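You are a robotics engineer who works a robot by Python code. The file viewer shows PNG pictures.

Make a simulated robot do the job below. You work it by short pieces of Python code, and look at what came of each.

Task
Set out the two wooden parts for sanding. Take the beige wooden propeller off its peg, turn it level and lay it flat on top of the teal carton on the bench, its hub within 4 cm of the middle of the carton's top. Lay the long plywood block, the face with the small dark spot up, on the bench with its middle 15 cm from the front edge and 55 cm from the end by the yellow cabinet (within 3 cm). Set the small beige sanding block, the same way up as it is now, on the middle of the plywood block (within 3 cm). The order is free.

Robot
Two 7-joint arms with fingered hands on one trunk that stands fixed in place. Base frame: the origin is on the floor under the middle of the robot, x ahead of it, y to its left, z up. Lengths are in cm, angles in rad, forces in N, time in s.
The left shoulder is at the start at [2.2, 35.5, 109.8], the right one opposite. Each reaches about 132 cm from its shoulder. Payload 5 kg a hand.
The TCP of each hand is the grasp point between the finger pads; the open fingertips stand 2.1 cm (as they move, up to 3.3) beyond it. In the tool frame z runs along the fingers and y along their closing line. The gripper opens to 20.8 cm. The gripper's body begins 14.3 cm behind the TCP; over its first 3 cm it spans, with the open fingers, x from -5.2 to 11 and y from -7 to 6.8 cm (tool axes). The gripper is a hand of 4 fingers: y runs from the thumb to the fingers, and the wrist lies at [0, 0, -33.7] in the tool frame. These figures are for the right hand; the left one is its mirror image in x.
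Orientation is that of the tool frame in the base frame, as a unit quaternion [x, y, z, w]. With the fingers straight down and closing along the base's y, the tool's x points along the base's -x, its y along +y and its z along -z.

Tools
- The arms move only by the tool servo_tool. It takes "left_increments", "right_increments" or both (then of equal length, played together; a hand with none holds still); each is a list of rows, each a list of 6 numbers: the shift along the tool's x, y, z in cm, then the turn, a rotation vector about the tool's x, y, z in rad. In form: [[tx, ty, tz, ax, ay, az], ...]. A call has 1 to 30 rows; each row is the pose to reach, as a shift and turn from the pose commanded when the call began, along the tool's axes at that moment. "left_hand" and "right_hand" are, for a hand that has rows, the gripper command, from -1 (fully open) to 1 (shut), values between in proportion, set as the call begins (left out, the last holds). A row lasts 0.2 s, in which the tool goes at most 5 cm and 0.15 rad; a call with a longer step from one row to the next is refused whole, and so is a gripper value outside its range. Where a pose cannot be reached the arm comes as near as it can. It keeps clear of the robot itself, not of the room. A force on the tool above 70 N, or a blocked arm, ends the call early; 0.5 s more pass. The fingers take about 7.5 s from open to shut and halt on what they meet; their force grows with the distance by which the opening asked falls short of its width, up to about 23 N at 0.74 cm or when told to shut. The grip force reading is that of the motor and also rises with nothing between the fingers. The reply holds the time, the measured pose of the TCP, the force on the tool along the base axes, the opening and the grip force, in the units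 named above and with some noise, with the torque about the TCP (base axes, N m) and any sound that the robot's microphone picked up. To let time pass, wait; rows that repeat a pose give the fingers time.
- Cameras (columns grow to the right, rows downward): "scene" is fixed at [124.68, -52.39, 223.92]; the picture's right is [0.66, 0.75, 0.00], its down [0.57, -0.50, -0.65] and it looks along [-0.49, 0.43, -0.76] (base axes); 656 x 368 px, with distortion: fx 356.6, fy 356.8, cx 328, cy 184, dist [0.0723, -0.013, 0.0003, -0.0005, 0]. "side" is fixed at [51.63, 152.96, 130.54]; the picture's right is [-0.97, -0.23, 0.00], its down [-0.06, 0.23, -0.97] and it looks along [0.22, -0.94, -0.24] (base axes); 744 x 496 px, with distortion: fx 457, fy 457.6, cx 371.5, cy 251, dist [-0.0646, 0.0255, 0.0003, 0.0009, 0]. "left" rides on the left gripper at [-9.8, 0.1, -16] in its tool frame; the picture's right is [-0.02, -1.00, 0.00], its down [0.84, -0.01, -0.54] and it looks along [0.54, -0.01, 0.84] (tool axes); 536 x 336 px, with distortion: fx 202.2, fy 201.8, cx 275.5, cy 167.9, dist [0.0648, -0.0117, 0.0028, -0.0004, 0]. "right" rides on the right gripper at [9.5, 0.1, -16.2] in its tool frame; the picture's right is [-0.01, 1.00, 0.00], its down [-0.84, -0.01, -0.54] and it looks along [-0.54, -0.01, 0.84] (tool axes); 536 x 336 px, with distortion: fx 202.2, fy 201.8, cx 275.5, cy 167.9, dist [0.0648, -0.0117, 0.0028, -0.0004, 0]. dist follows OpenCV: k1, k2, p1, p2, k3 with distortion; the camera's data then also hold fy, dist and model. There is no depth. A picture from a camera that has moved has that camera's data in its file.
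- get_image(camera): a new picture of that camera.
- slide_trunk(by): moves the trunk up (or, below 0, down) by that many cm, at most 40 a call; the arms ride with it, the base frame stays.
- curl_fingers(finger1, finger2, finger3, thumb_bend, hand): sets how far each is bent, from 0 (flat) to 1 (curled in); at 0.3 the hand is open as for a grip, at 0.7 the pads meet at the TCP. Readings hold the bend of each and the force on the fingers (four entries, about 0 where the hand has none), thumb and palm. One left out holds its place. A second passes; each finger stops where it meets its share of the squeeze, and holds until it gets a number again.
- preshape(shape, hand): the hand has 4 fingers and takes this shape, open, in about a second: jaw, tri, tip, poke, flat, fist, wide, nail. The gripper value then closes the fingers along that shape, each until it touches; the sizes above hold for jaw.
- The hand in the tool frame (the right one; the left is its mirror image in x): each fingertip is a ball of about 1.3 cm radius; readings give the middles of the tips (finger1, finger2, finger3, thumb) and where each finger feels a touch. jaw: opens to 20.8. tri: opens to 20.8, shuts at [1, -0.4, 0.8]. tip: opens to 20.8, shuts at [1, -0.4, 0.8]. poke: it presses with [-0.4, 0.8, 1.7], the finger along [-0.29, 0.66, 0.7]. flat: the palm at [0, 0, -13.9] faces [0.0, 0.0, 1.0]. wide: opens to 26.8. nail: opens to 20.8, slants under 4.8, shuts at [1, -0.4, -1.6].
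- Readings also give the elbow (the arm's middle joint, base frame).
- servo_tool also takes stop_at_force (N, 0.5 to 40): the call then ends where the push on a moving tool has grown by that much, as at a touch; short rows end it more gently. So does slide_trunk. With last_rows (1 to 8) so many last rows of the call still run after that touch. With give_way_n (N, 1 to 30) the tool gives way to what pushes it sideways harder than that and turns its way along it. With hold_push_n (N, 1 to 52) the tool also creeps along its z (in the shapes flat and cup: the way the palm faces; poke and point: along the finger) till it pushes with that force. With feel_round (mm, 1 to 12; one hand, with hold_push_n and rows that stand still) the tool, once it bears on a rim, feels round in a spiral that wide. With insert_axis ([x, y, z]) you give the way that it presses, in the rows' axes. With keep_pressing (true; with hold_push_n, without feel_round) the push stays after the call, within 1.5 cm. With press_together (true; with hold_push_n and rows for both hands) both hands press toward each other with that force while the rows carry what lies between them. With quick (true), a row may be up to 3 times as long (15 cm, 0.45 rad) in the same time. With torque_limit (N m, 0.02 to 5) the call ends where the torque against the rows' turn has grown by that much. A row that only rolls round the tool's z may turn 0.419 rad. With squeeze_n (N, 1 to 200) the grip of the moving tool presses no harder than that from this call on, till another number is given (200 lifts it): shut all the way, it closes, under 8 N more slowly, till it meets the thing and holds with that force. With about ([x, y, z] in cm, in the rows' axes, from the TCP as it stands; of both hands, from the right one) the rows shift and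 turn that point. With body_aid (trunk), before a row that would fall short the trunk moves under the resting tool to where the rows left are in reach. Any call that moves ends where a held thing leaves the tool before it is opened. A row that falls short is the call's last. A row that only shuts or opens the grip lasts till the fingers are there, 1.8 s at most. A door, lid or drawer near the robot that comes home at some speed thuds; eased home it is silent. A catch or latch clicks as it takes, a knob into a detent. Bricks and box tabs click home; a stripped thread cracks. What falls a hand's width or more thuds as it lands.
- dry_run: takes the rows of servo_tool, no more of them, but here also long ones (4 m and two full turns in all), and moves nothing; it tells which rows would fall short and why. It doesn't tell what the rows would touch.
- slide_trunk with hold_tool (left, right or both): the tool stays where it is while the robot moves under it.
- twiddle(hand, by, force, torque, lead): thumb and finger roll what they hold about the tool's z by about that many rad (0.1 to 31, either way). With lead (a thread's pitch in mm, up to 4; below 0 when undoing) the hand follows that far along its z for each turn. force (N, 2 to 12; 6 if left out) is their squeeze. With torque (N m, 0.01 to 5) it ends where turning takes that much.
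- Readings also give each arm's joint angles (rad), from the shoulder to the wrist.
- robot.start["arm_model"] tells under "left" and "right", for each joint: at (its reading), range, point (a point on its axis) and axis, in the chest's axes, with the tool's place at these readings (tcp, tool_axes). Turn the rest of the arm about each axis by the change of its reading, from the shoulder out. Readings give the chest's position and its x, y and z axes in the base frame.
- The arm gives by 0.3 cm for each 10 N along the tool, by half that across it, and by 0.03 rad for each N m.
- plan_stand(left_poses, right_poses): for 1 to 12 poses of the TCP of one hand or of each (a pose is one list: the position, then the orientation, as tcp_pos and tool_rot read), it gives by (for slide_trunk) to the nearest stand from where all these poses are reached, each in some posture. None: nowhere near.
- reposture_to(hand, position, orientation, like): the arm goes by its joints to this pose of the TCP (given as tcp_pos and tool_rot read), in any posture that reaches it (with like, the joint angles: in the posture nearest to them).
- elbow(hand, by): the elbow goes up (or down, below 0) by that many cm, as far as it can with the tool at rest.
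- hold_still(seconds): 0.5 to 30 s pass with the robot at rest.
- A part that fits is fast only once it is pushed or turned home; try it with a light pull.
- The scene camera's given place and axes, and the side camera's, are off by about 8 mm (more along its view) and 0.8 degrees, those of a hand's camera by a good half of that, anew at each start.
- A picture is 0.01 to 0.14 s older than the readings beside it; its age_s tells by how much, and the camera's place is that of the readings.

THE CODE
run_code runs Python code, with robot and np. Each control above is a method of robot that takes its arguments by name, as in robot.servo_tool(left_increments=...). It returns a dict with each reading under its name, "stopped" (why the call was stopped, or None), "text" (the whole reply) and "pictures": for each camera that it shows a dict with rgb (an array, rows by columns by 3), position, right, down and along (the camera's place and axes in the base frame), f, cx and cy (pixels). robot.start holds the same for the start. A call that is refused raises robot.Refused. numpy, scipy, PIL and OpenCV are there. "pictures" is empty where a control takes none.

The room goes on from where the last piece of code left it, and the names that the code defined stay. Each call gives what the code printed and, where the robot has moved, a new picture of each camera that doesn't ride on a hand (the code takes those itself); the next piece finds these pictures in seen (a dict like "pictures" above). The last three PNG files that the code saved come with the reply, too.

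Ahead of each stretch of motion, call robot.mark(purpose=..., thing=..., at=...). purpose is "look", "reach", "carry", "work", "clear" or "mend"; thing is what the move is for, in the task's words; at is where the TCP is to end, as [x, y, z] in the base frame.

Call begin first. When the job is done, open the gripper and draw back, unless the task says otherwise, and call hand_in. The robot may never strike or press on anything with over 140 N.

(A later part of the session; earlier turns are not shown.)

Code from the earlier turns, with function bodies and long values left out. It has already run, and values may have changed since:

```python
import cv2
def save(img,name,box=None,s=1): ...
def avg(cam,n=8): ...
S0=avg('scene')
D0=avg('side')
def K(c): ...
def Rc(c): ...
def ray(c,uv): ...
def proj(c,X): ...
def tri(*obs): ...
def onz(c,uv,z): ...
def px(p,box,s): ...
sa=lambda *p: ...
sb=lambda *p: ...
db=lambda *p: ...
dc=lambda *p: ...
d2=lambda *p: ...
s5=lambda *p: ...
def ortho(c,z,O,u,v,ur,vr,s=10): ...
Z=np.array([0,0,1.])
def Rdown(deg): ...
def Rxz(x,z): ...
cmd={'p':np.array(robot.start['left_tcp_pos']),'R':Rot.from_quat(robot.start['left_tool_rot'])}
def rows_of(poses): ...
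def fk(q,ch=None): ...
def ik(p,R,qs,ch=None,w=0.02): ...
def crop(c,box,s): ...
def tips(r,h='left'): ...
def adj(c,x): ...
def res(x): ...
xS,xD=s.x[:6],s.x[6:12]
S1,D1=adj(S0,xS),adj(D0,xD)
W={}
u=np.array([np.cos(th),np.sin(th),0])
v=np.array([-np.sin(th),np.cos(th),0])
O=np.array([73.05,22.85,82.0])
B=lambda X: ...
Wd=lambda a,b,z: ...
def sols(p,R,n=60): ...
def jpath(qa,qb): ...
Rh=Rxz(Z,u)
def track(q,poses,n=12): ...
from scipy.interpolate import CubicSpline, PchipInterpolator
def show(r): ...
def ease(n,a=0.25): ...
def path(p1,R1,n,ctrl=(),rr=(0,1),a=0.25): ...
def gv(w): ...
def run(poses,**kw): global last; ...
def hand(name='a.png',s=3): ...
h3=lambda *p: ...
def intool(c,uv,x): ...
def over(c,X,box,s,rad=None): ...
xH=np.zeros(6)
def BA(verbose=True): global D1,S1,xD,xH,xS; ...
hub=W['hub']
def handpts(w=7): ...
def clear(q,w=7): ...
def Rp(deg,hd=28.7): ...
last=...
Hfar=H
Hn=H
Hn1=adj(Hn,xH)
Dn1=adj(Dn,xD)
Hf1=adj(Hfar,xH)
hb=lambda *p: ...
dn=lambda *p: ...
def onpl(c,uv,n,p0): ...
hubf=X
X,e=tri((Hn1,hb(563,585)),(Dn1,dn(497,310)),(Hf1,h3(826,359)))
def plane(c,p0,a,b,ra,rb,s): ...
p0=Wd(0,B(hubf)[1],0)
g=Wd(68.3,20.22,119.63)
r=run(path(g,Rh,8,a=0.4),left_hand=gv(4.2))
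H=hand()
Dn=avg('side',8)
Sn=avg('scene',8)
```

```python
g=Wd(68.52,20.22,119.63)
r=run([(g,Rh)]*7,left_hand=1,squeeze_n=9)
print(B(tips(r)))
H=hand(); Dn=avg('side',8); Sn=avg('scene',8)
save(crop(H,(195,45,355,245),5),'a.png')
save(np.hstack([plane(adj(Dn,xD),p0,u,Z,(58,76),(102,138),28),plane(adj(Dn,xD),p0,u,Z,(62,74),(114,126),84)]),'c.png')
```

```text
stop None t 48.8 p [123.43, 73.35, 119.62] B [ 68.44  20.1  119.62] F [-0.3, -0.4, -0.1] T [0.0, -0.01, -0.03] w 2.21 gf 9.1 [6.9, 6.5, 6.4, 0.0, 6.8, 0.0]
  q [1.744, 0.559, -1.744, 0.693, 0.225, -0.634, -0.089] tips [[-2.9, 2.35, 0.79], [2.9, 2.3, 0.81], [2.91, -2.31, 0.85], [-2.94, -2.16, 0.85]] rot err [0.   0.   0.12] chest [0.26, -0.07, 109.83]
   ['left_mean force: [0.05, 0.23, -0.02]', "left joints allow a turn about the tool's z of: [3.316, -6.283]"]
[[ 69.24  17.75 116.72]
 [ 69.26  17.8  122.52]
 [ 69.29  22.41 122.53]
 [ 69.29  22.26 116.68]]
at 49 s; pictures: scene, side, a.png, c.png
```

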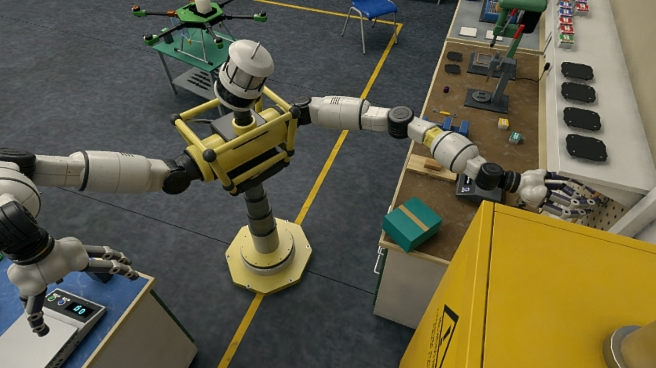

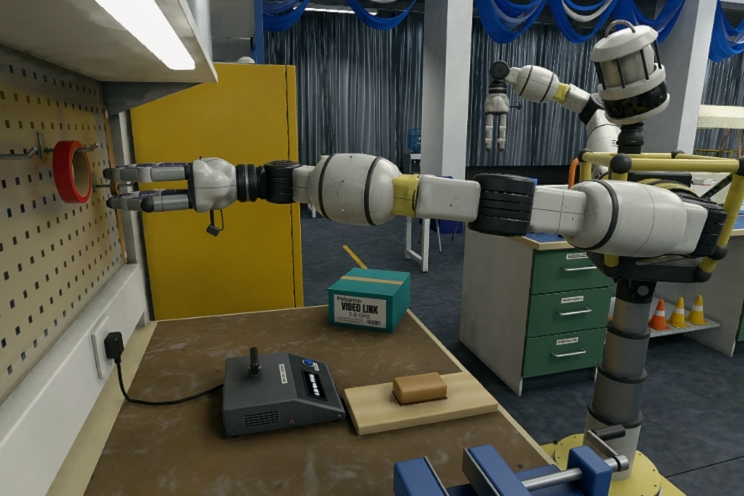

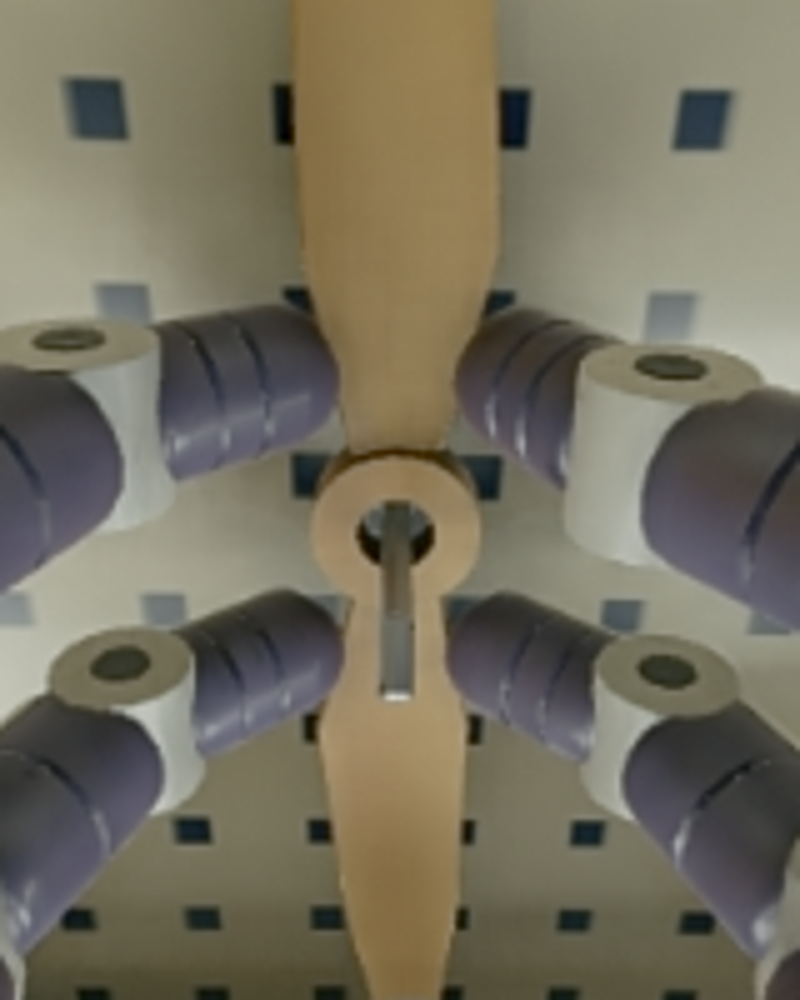

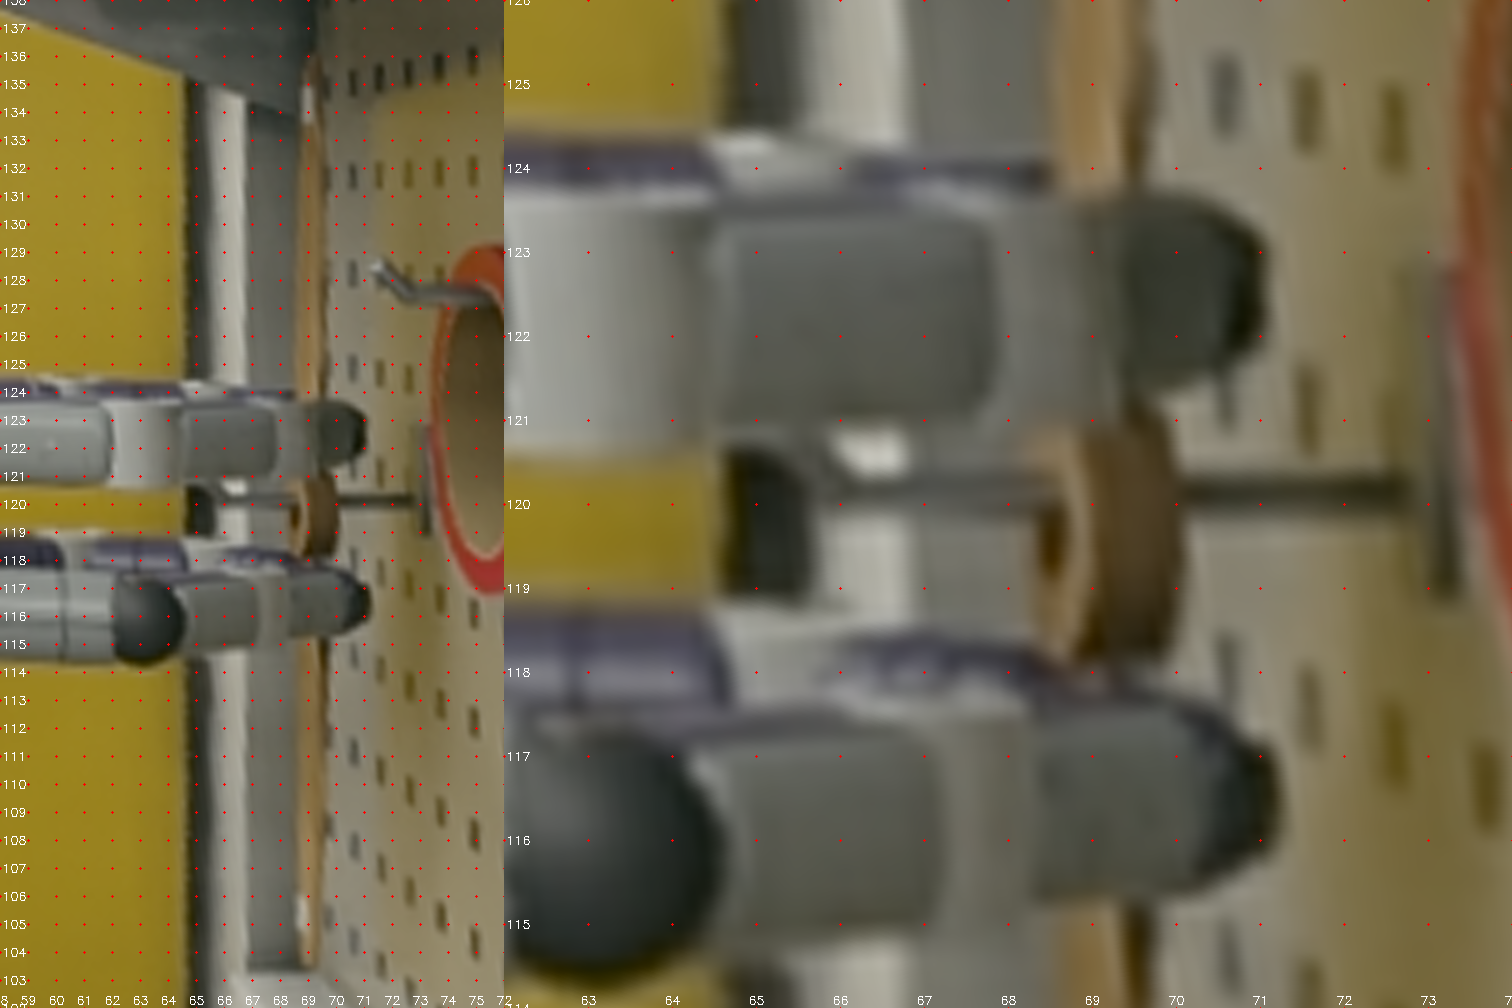

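```python
off=np.array([0.03,0,0.78])
uc=[69.28,68.9,68.2,67.3,66.5,66.05,65.6,65.2,64.8,64.2,62.6]
zc=[119.66,120.02,120.14,120.16,120.22,120.34,120.55,120.8,121.0,121.2,121.5]
pc=[90,90,88,83.5,79,77,75.5,75,74.5,74,73]
fz=PchipInterpolator(uc[::-1],zc[::-1]);fp=PchipInterpolator(uc[::-1],pc[::-1])
us=[69.15,68.9,68.55,68.2,67.8,67.4,67.0,66.65,66.35,66.05,65.75,65.45,65.15,64.85,64.5,64.1,63.65,63.15,62.7]
ps=[(Wd(a,20.22,float(fz(a)))-Rp(float(fp(a))).apply(off),Rp(float(fp(a)))) for a in us]
cc=np.mean([W['cart%d'%i] for i in (1,2,3,4)],0); print(cc,B(cc))
d=robot.dry_run(left_increments=rows_of(ps)); print(d['text'])
if 'short' not in d['text']:
    robot.mark(purpose='carry',thing='beige wooden propeller',at=[float(cc[0]),float(cc[1]),94.3])
    r=run(ps,stop_at_force=3.5)
H=hand(); Dn=avg('side',8)
save(crop(H,(195,45,355,245),5),'a.png')
save(np.hstack([plane(adj(Dn,xD),p0,u,Z,(56,76),(102,138),28),plane(adj(Dn,xD),p0,u,Z,(59,70),(115,127),84)]),'c.png')
```

```text
[77.82 38.31 91.95] [11.6  11.27 91.95]
every row is in reach
left fingertips at the last pose, as now bent (base frame): [[118.7, 68.3, 118.7], [120.2, 69.1, 124.2], [118.0, 73.1, 124.2], [116.6, 72.2, 118.7]]
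stop None t 53.1 p [117.69, 70.26, 121.66] B [ 61.92  20.15 121.66] F [0.2, 0.3, -2.0] T [0.0, -0.03, 0.02] w 2.25 gf 9.3 [7.0, 6.5, 6.5, 0.0, 6.9, 0.0]
  q [1.885, 0.627, -1.719, 0.874, 0.74, -0.881, -0.524] tips [[-2.9, 2.35, 0.79], [2.9, 2.3, 0.81], [2.91, -2.31, 0.85], [-2.94, -2.16, 0.85]] rot err [-0.12  0.06  0.04] chest [0.27, -0.06, 109.8]
   ["left joints allow a turn about the tool's z of: [2.618, -4.712]"]
at 53 s; pictures: scene, side, a.png, c.png
```

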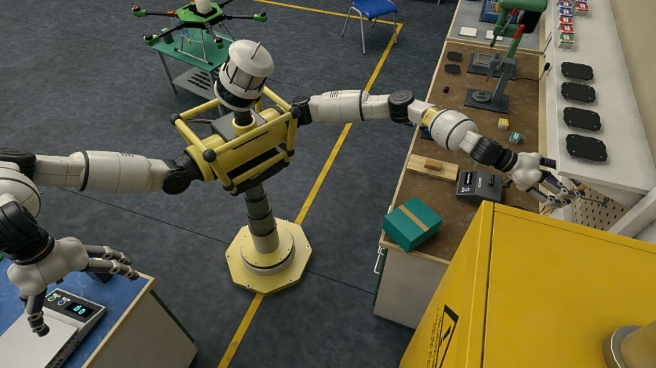

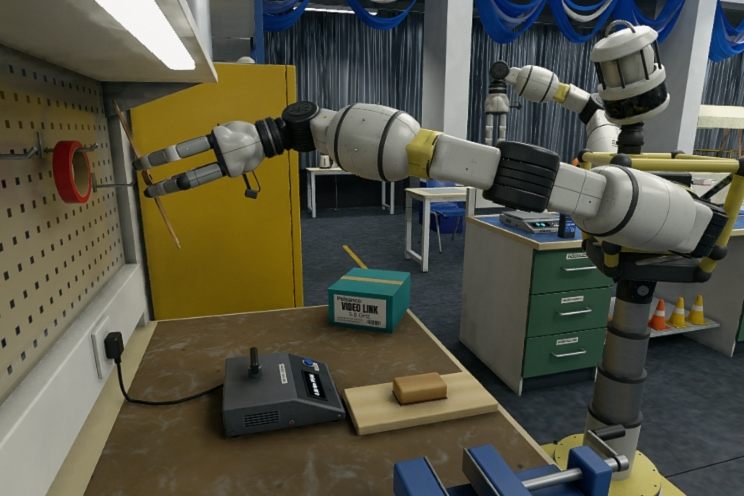

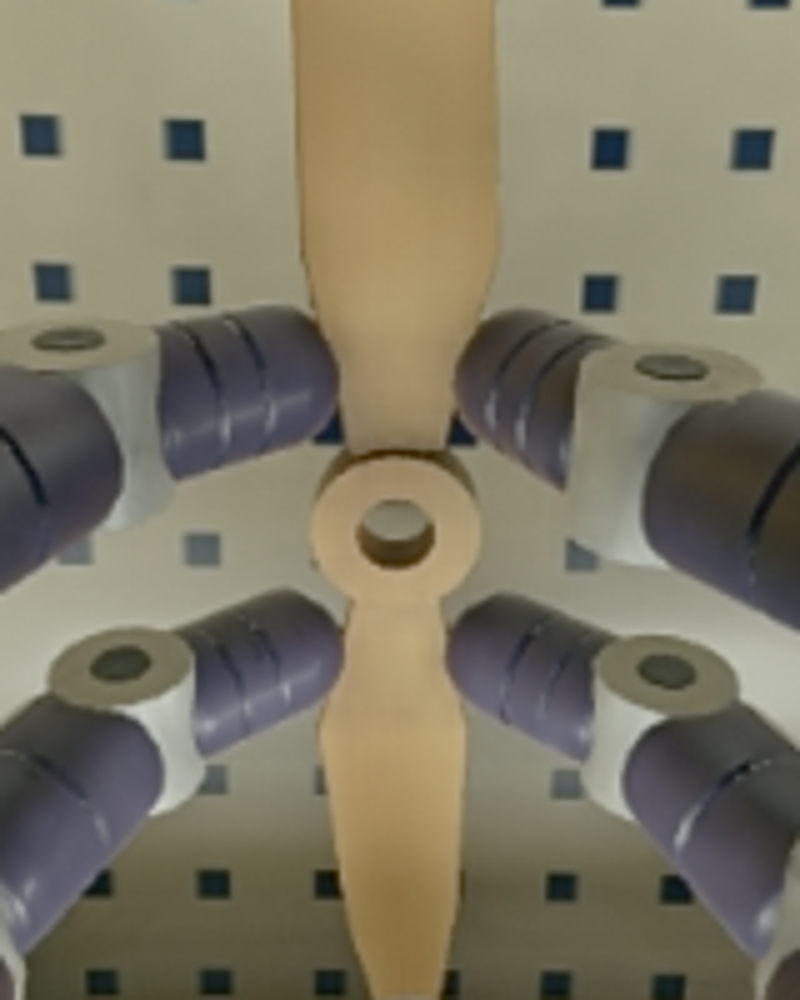

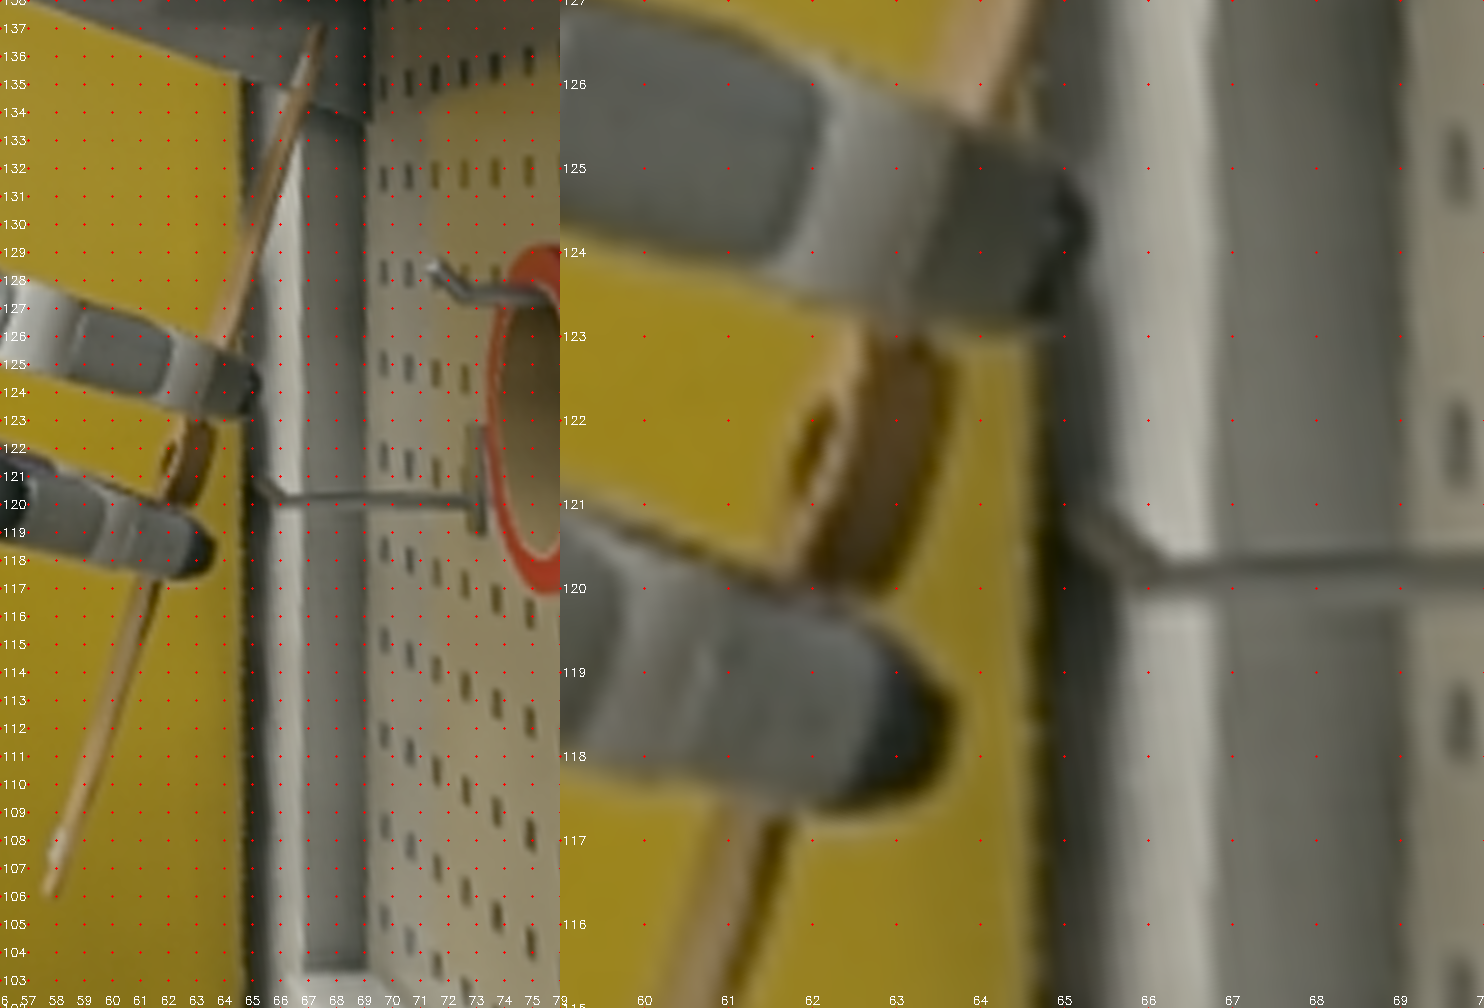

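```python
Rcn=Rdown(44)
tg=np.array([cc[0],cc[1],95.3])
ps=path(tg,Rcn,24,ctrl=[Wd(38,18,117),np.array([cc[0],cc[1],110])],rr=(0,0.88),a=0.3)
q=np.array(last['left_joint angles']); mc=[];mz=[]
for i,(p,R) in enumerate(ps):
    q,e=ik(p,R,q,w=.05); E=B(R.apply([[-16.4,0,.85],[16.4,0,.85]])+p); c=clear(q,2.3); mc.append(np.delete(c,2).min()); mz.append(E[:,2].min())
    if i%3==2: print(B(p),E[0],E[1],q,round(e,2),c)
d=robot.dry_run(left_increments=rows_of(ps+[(tg-1.5*Z,Rcn)])); print(d['text'],min(mc[3:]),min(mz))
if 'short' not in d['text'] and min(mz)>94 and min(mc[4:])>2:
    r=run(ps)
    H=hand(); Dn=avg('side',8); Sn=avg('scene',8)
    save(np.hstack([crop(Dn,(300,230,440,340),6),crop(Sn,(365,175,465,285),6)]),'b.png')
```

```text
[ 59.72  20.   121.25] [ 54.9   19.84 105.55] [ 66.14  20.17 136.36] [ 1.9   0.65 -1.71  0.94  0.78 -0.96 -0.53] 0.0 [25.19 31.43 27.3   5.69  0.21 31.77 33.  ]
[ 53.09  19.22 119.85] [ 45.83  18.56 105.14] [ 61.83  19.93 133.74] [ 1.94  0.68 -1.69  1.07  0.91 -1.16 -0.53] 0.0 [24.91 31.61 25.7   7.81  6.39 30.47 33.1 ]
[ 42.96  17.72 117.38] [ 32.36  16.2  104.94] [ 54.79  19.31 128.66] [ 1.99  0.68 -1.65  1.18  1.1  -1.43 -0.5 ] 0.0 [24.52 32.69 26.33 13.27 15.94 29.07 34.07]
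[ 32.71  15.89 114.19] [ 19.39  13.42 104.91] [ 46.92  18.42 122.03] [ 2.    0.68 -1.6   1.23  1.3  -1.65 -0.42] 0.0 [24.17 33.41 19.29 19.44 25.77 27.58 34.78]
[ 22.92  13.89 109.87] [  7.83  10.5  104.36] [ 38.5   17.32 113.75] [ 1.96  0.67 -1.55  1.28  1.51 -1.8  -0.28] 0.0 [24.18 32.71 14.89 25.49 35.33 26.31 34.14]
[ 14.79  12.04 103.54] [ -1.02   7.84 102.02] [ 30.66  16.26 103.36] [ 1.88  0.69 -1.51  1.33  1.71 -1.86 -0.14] 0.0 [24.67 29.99  9.31 25.64 40.6  26.2  31.53]
[11.82 11.32 97.55] [-4.    6.99 96.7 ] [27.64 15.65 96.7 ] [ 1.82  0.72 -1.52  1.43  1.72 -1.8  -0.07] 0.0 [24.81 26.86  3.45 28.   42.18 26.3  28.42]
[11.6  11.27 95.3 ] [-4.21  6.94 94.45] [27.42 15.6  94.45] [ 1.8   0.73 -1.53  1.46  1.71 -1.78 -0.06] 0.0 [24.35 25.83  1.2  28.74 42.39 26.33 27.39]
every row is in reach
left fingertips at the last pose, as now bent (base frame): [[77.3, 34.6, 93.0], [81.5, 38.7, 93.0], [78.3, 42.0, 93.0], [74.2, 37.9, 93.0]] 1.8146479882878779 94.45
stop None t 58.2 p [77.6, 38.38, 95.26] B [11.45 11.44 95.26] F [-0.5, -0.2, 0.4] T [0.02, -0.08, -0.01] w 2.25 gf 9.0 [7.1, 6.6, 6.7, 0.1, 7.0, 0.0]
  q [1.843, 0.733, -1.592, 1.459, 1.752, -1.747, -0.063] tips [[-2.9, 2.35, 0.79], [2.9, 2.3, 0.81], [2.91, -2.31, 0.85], [-2.94, -2.16, 0.85]] rot err [-0.15  0.06 -0.06] chest [0.27, 0.03, 109.68]
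   ["left joints allow a turn about the tool's z of: [2.967, -3.142]"]
at 58 s; pictures: scene, side, a.png, b.png
```

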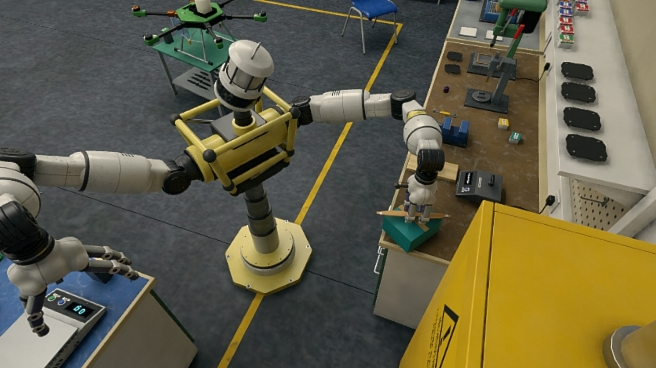

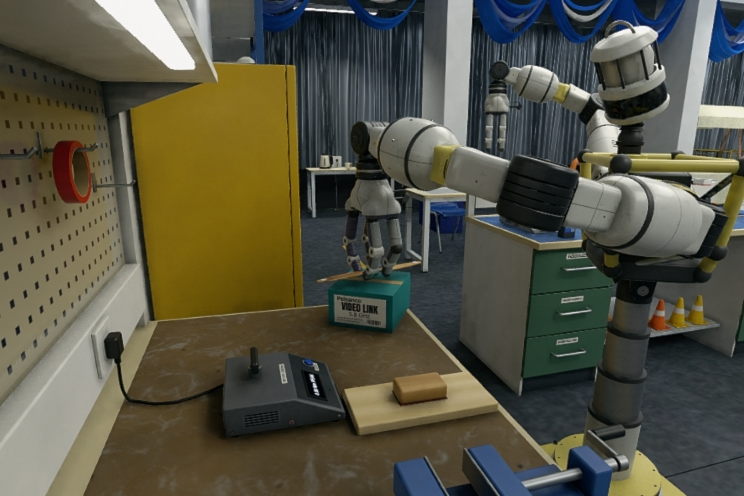

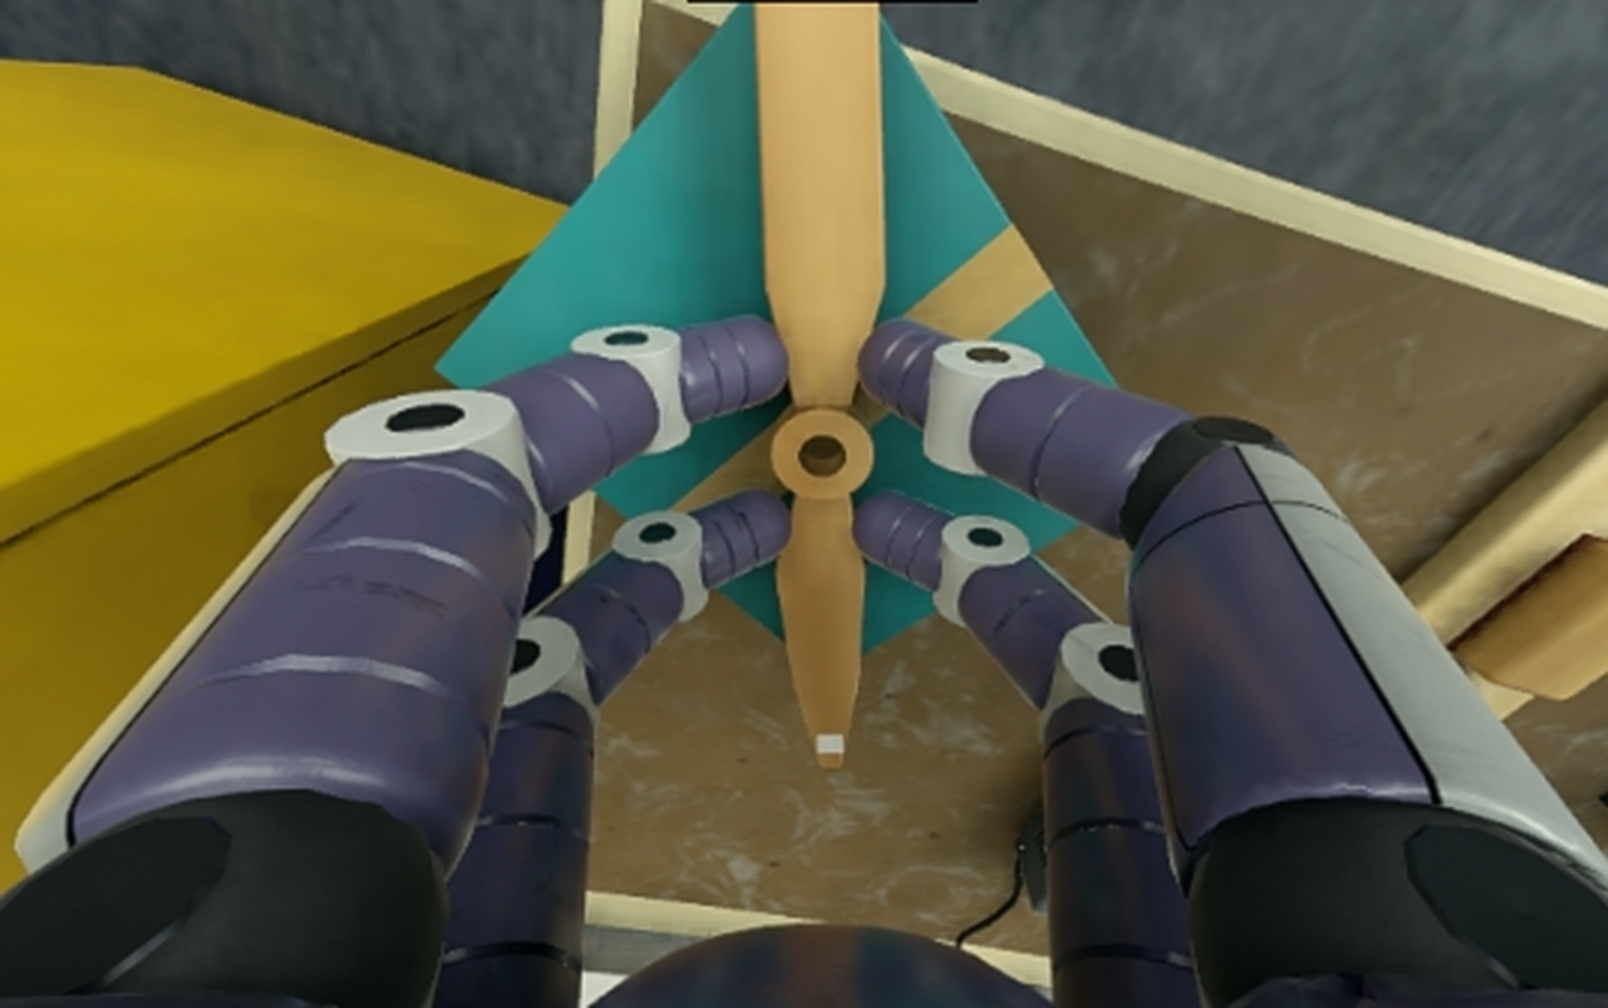

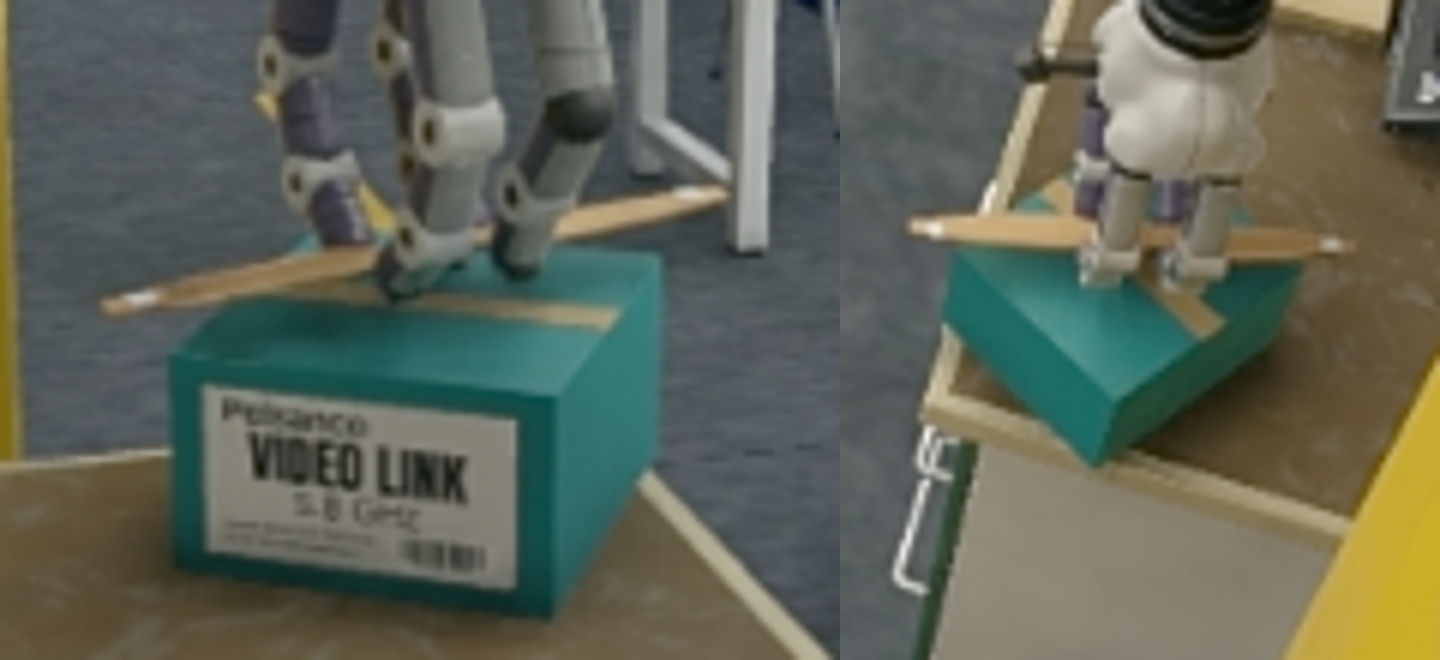

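```python
Hc=H
r=run([(np.array([cc[0],cc[1],z]),Rcn) for z in (95.0,94.75,94.55,94.4,94.25,94.1,93.95,93.8,93.65)],stop_at_force=2.5)
if r['stopped'] and r['left_tcp_pos'][2]<94.75:
    robot.mark(purpose='clear',thing='beige wooden propeller',at=list(map(float,Wd(-8,18,112))))
    r=run([(cmd['p']+0.05*Z,cmd['R'])]*5,left_hand=gv(5.5))
H=hand(); Dn=avg('side',8); Sn=avg('scene',8)
save(np.hstack([crop(Dn,(300,230,440,340),6),crop(Sn,(365,175,465,285),6)]),'b.png')
```

```text
stop stopped in row 8 (left hand): the force on the tool changed by as much as was asked; the commanded pose now lies on the row's line, as far along as the tool got t 60.3 p [77.72, 38.28, 94.22] B [11.51 11.29 94.22] F [0.4, 0.1, 1.6] T [-0.03, -0.01, 0.0] w 2.26 gf 8.7 [7.8, 7.2, 6.5, 0.1, 8.1, 0.0]
  q [1.829, 0.735, -1.59, 1.466, 1.744, -1.737, -0.059] tips [[-2.9, 2.35, 0.79], [2.9, 2.3, 0.81], [2.91, -2.31, 0.85], [-2.94, -2.16, 0.85]] rot err [0. 0. 0.] chest [0.28, 0.04, 109.68]
   ["left joints allow a turn about the tool's z of: [2.967, -3.142]", "stopped in row 8 (left hand): the force on the tool changed by as much as was asked; the commanded pose now lies on the row's line, as far along as the tool got"]
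stop None t 62.2 p [77.84, 38.32, 94.36] B [11.63 11.27 94.36] F [-1.0, -0.2, 2.0] T [0.0, -0.04, -0.02] w 5.63 gf 0.1 [0.0, 1.1, 0.4, 0.1, 0.1, 0.0]
  q [1.829, 0.735, -1.59, 1.466, 1.742, -1.737, -0.059] tips [[-2.85, 3.95, 0.78], [2.85, 4.14, 0.92], [2.9, -4.03, 0.8], [-2.84, -4.06, 0.77]] rot err [ 0.15 -0.06  0.  ] chest [0.27, 0.04, 109.68]
   ['left_mean force: [0.1, 0.02, 1.63]', "left joints allow a turn about the tool's z of: [2.967, -3.142]"]
at 62 s; pictures: scene, side, a.png, b.png
```

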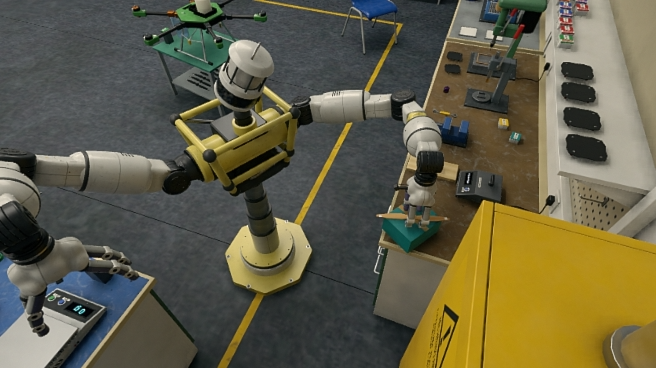

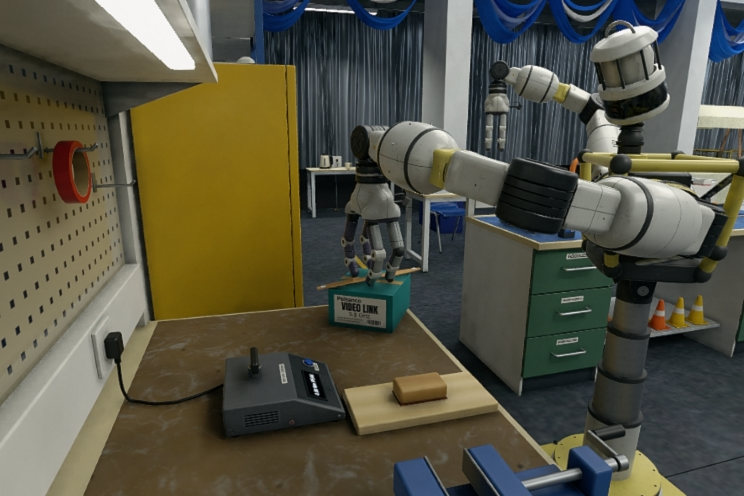

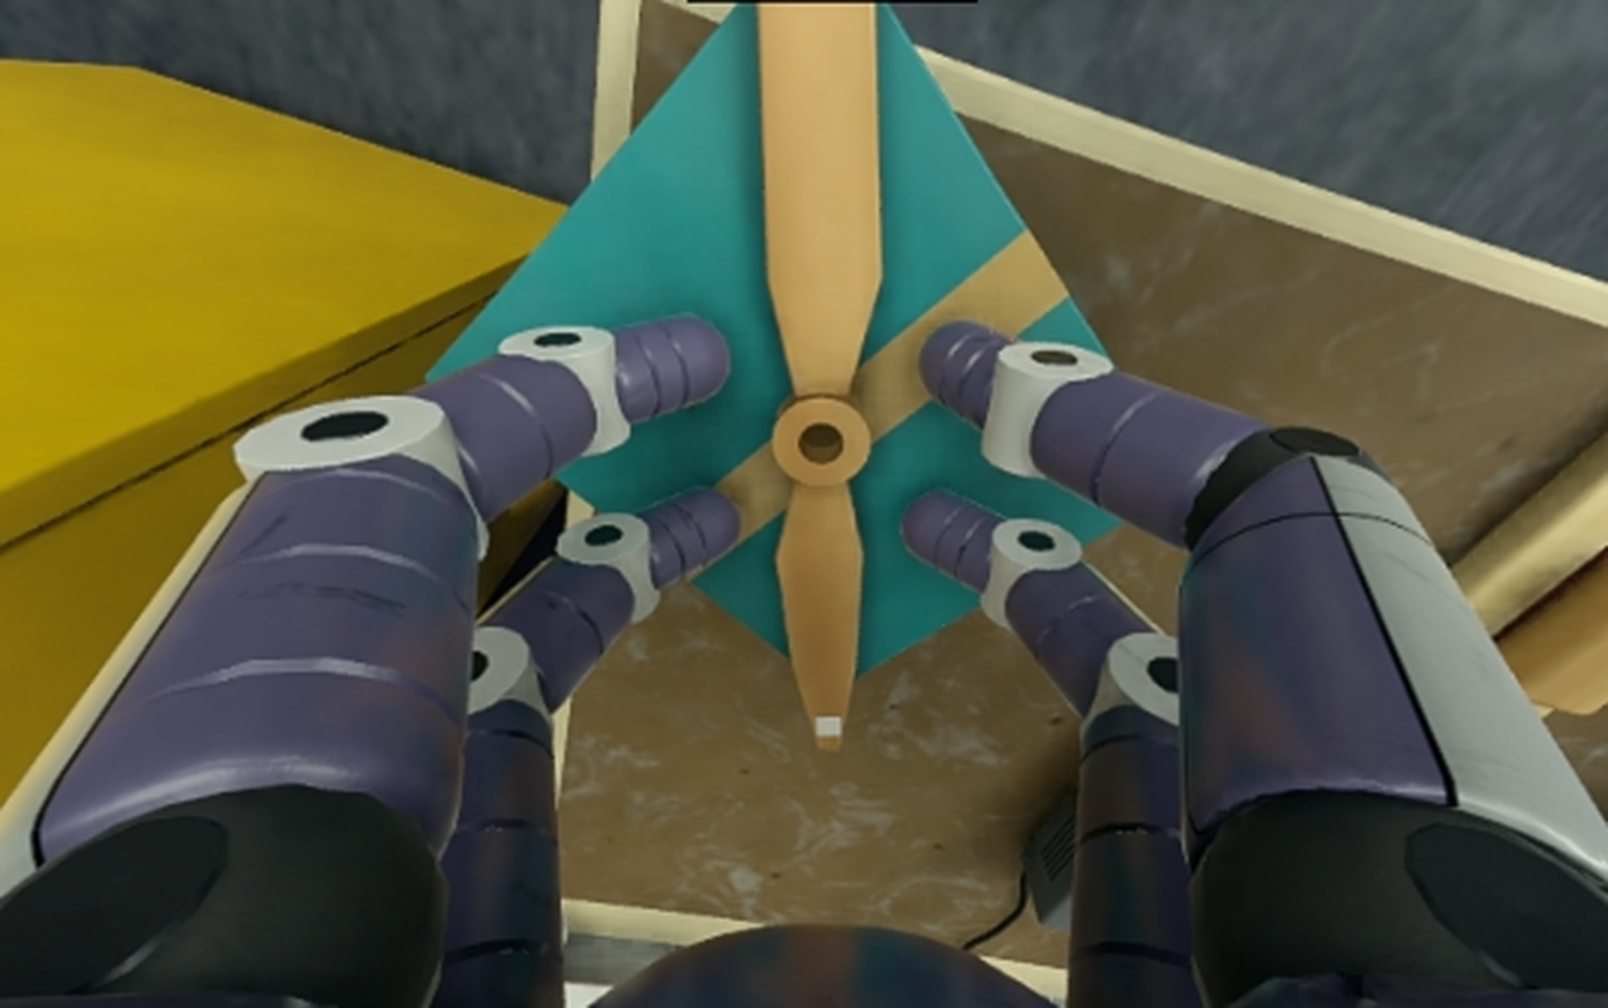

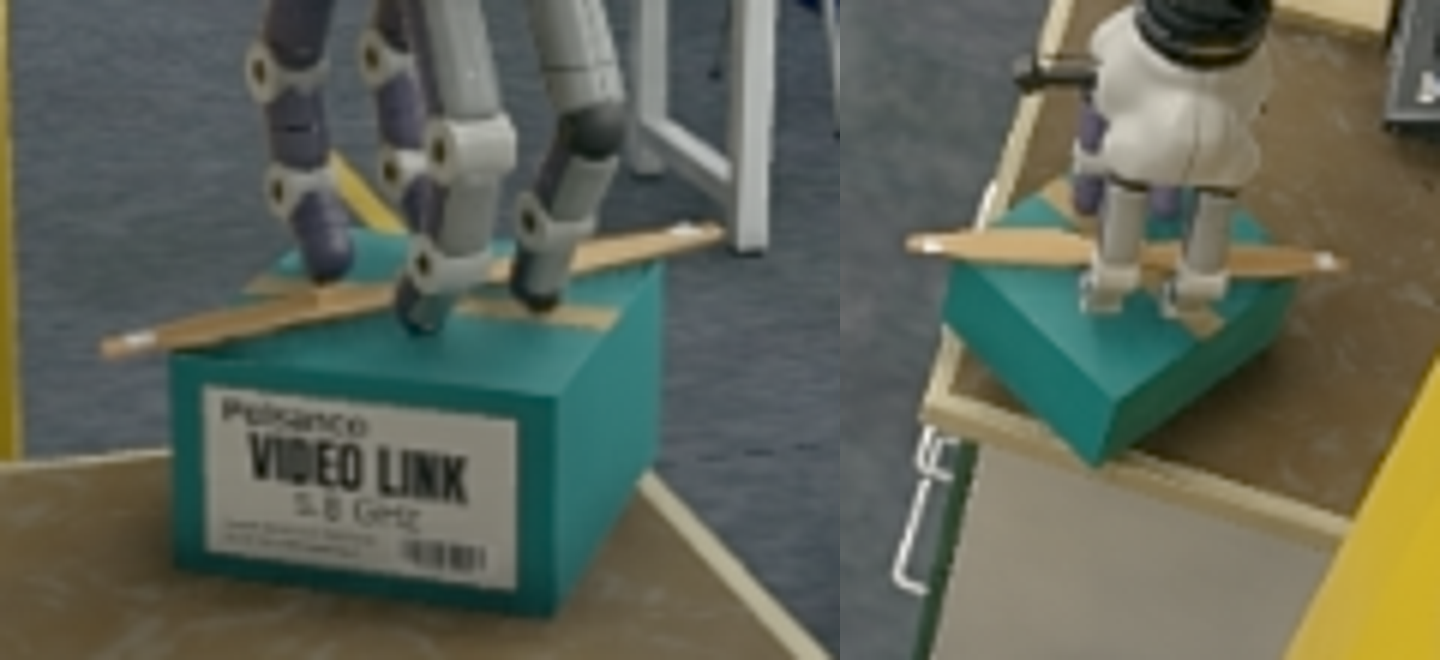

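```python
end=Wd(-8,18,112)
ps=path(end,Rp(14,44),13,ctrl=[cmd['p']+14*Z],rr=(0.15,1),a=0.35)
d=robot.dry_run(left_increments=rows_of(ps)); print(d['text'])
if 'short' not in d['text']:
    robot.mark(purpose='clear',thing='beige wooden propeller',at=list(map(float,end)))
    r=run(ps,left_hand=-1)
    H=hand('c.png',2); Dn=adj(avg('side',8),xD); Sn=adj(avg('scene',8),xS)
    save(np.hstack([ortho(Sn,83.95,O,u,v,(-6,36),(-6,70),14),ortho(Dn,83.95,O,u,v,(-6,36),(-6,70),14)]),'a.png')
    save(np.hstack([ortho(c,92.6,O,u,v,(-8,32),(-8,32),13) for c in (Sn,Dn,adj(H,xH))]),'b.png')
    for a,b in ((Sn,S0),(Dn,D0)):
        for nm,P_ in (('carton',W['cart3'] if a is Sn else W['cart1']),('tester',W['btn']+8*u+5*v),('vise',Wd(20,84,92))):
            c=proj(a,P_)[0].round().astype(int); f=lambda im: im['rgb'][c[1]-10:c[1]+10,c[0]-10:c[0]+10].mean(2)
            print(nm,np.array(cv2.phaseCorrelate(f(a),f(b))[0]))
```

```text
every row is in reach
left fingertips at the last pose, as now bent (base frame): [[58.4, 30.1, 110.5], [62.5, 33.9, 111.8], [56.9, 39.7, 111.9], [52.8, 35.8, 110.5]]
stop None t 65.3 p [57.36, 34.77, 112.01] B [ -8.04  17.99 112.01] F [-0.2, 0.0, 0.1] T [-0.04, 0.04, -0.01] w 20.78 gf 0.1 [0.0, 0.0, 0.1, 0.1, 0.0, 0.0]
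  q [2.295, 0.817, -1.695, 1.963, 1.941, -1.836, 0.318] tips [[-2.89, 11.71, 0.82], [2.96, 11.68, 0.81], [2.87, -11.72, 0.79], [-2.86, -11.71, 0.78]] rot err [-0.04 -0.14  0.12] chest [0.07, -0.11, 109.79]
   ["left joints allow a turn about the tool's z of: [3.316, -2.793]"]
carton [0.02 0.1 ]
tester [-0.03  0.1 ]
vise [-0.05 -0.05]
carton [ 0.02 -0.09]
tester [0.01 0.04]
vise [0.06 0.03]
at 65 s; pictures: scene, side, c.png, a.png, b.png
```

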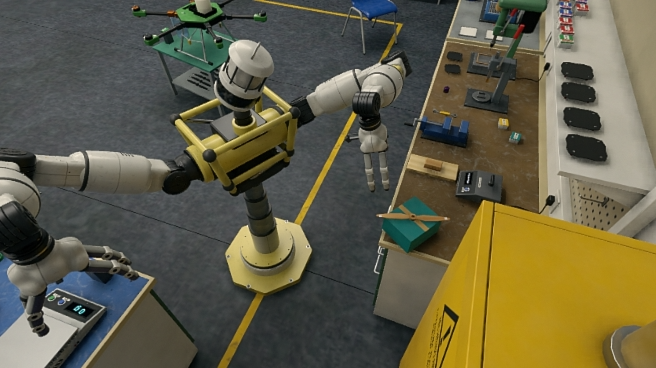

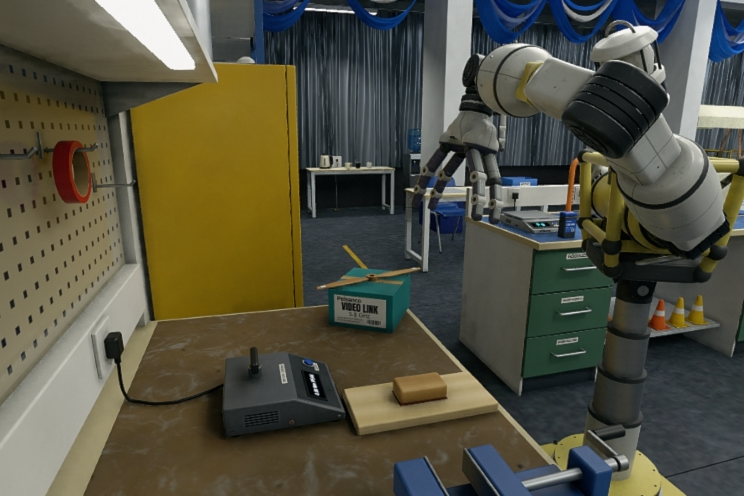

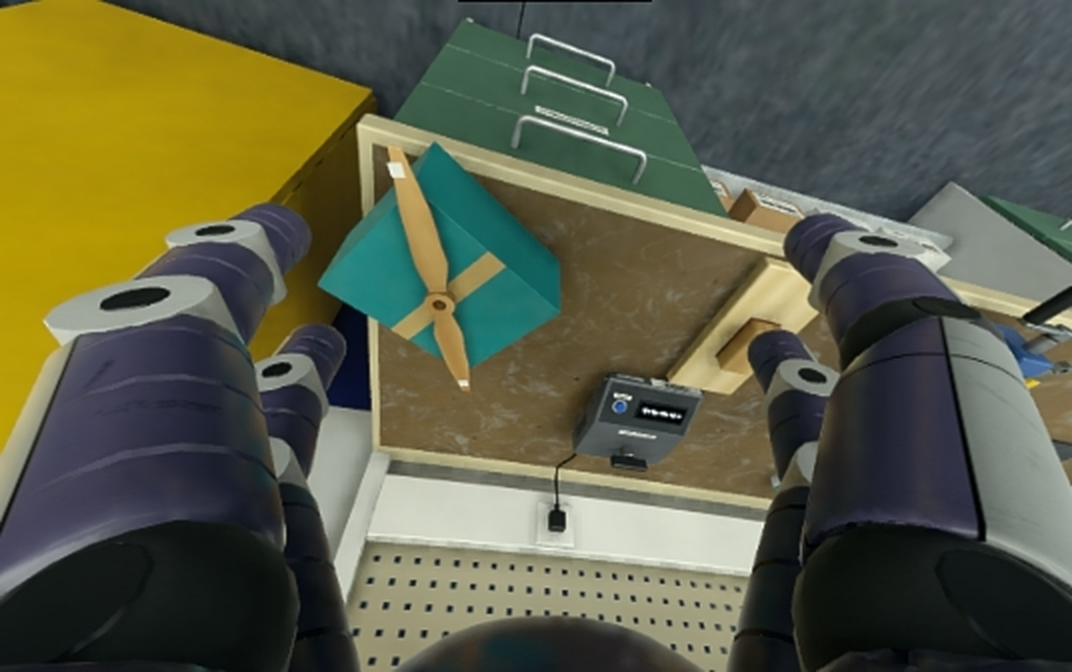

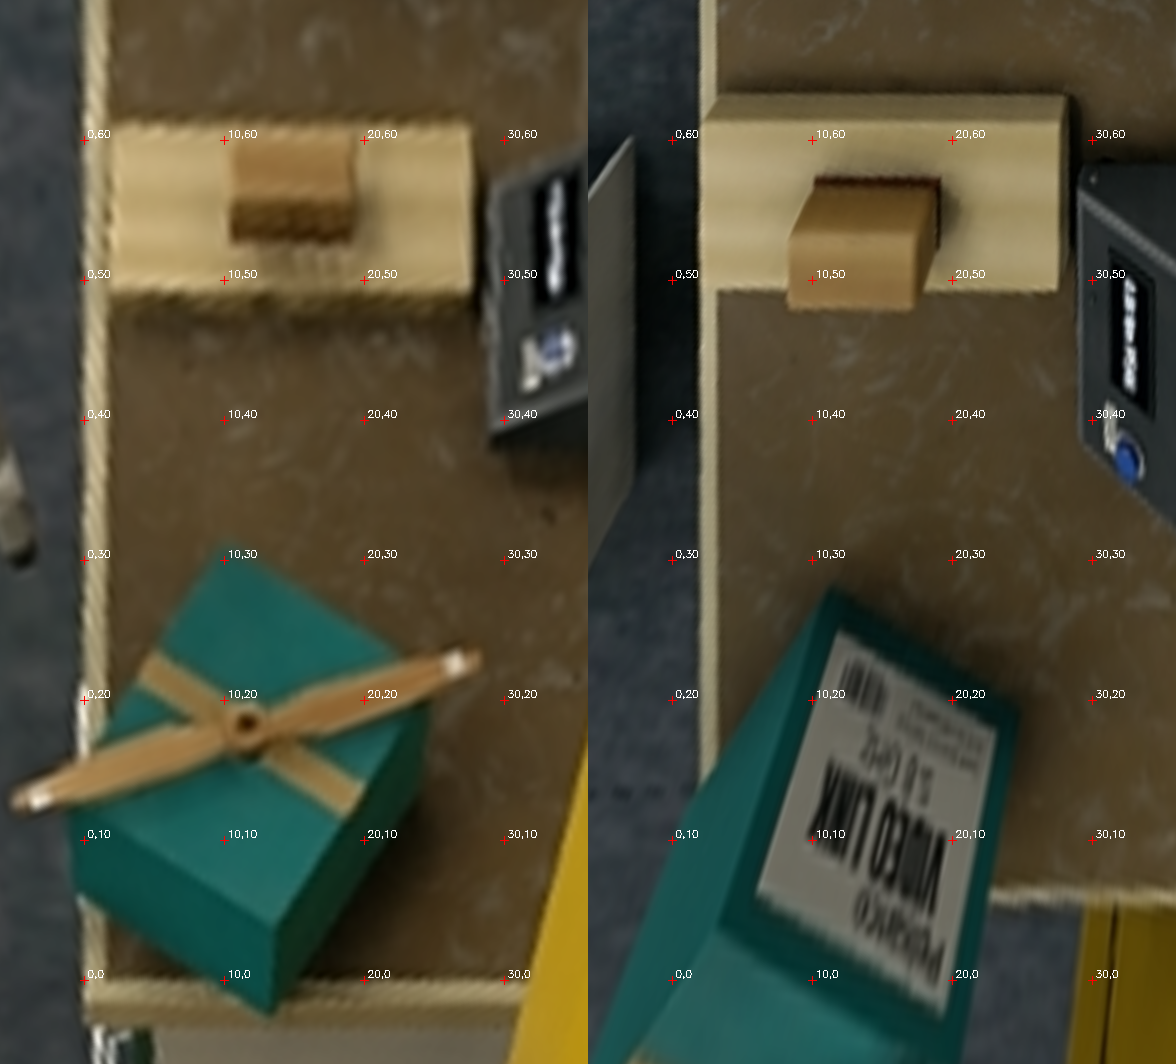

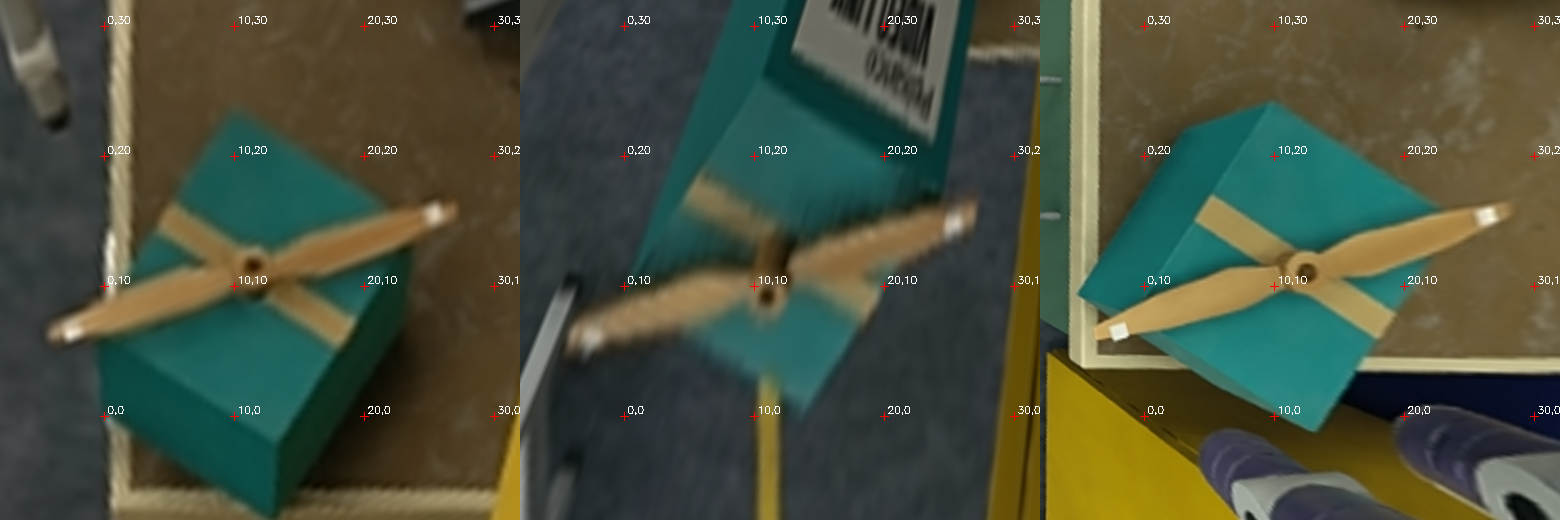

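Request:
hand_in()

```text
Handed in.
```

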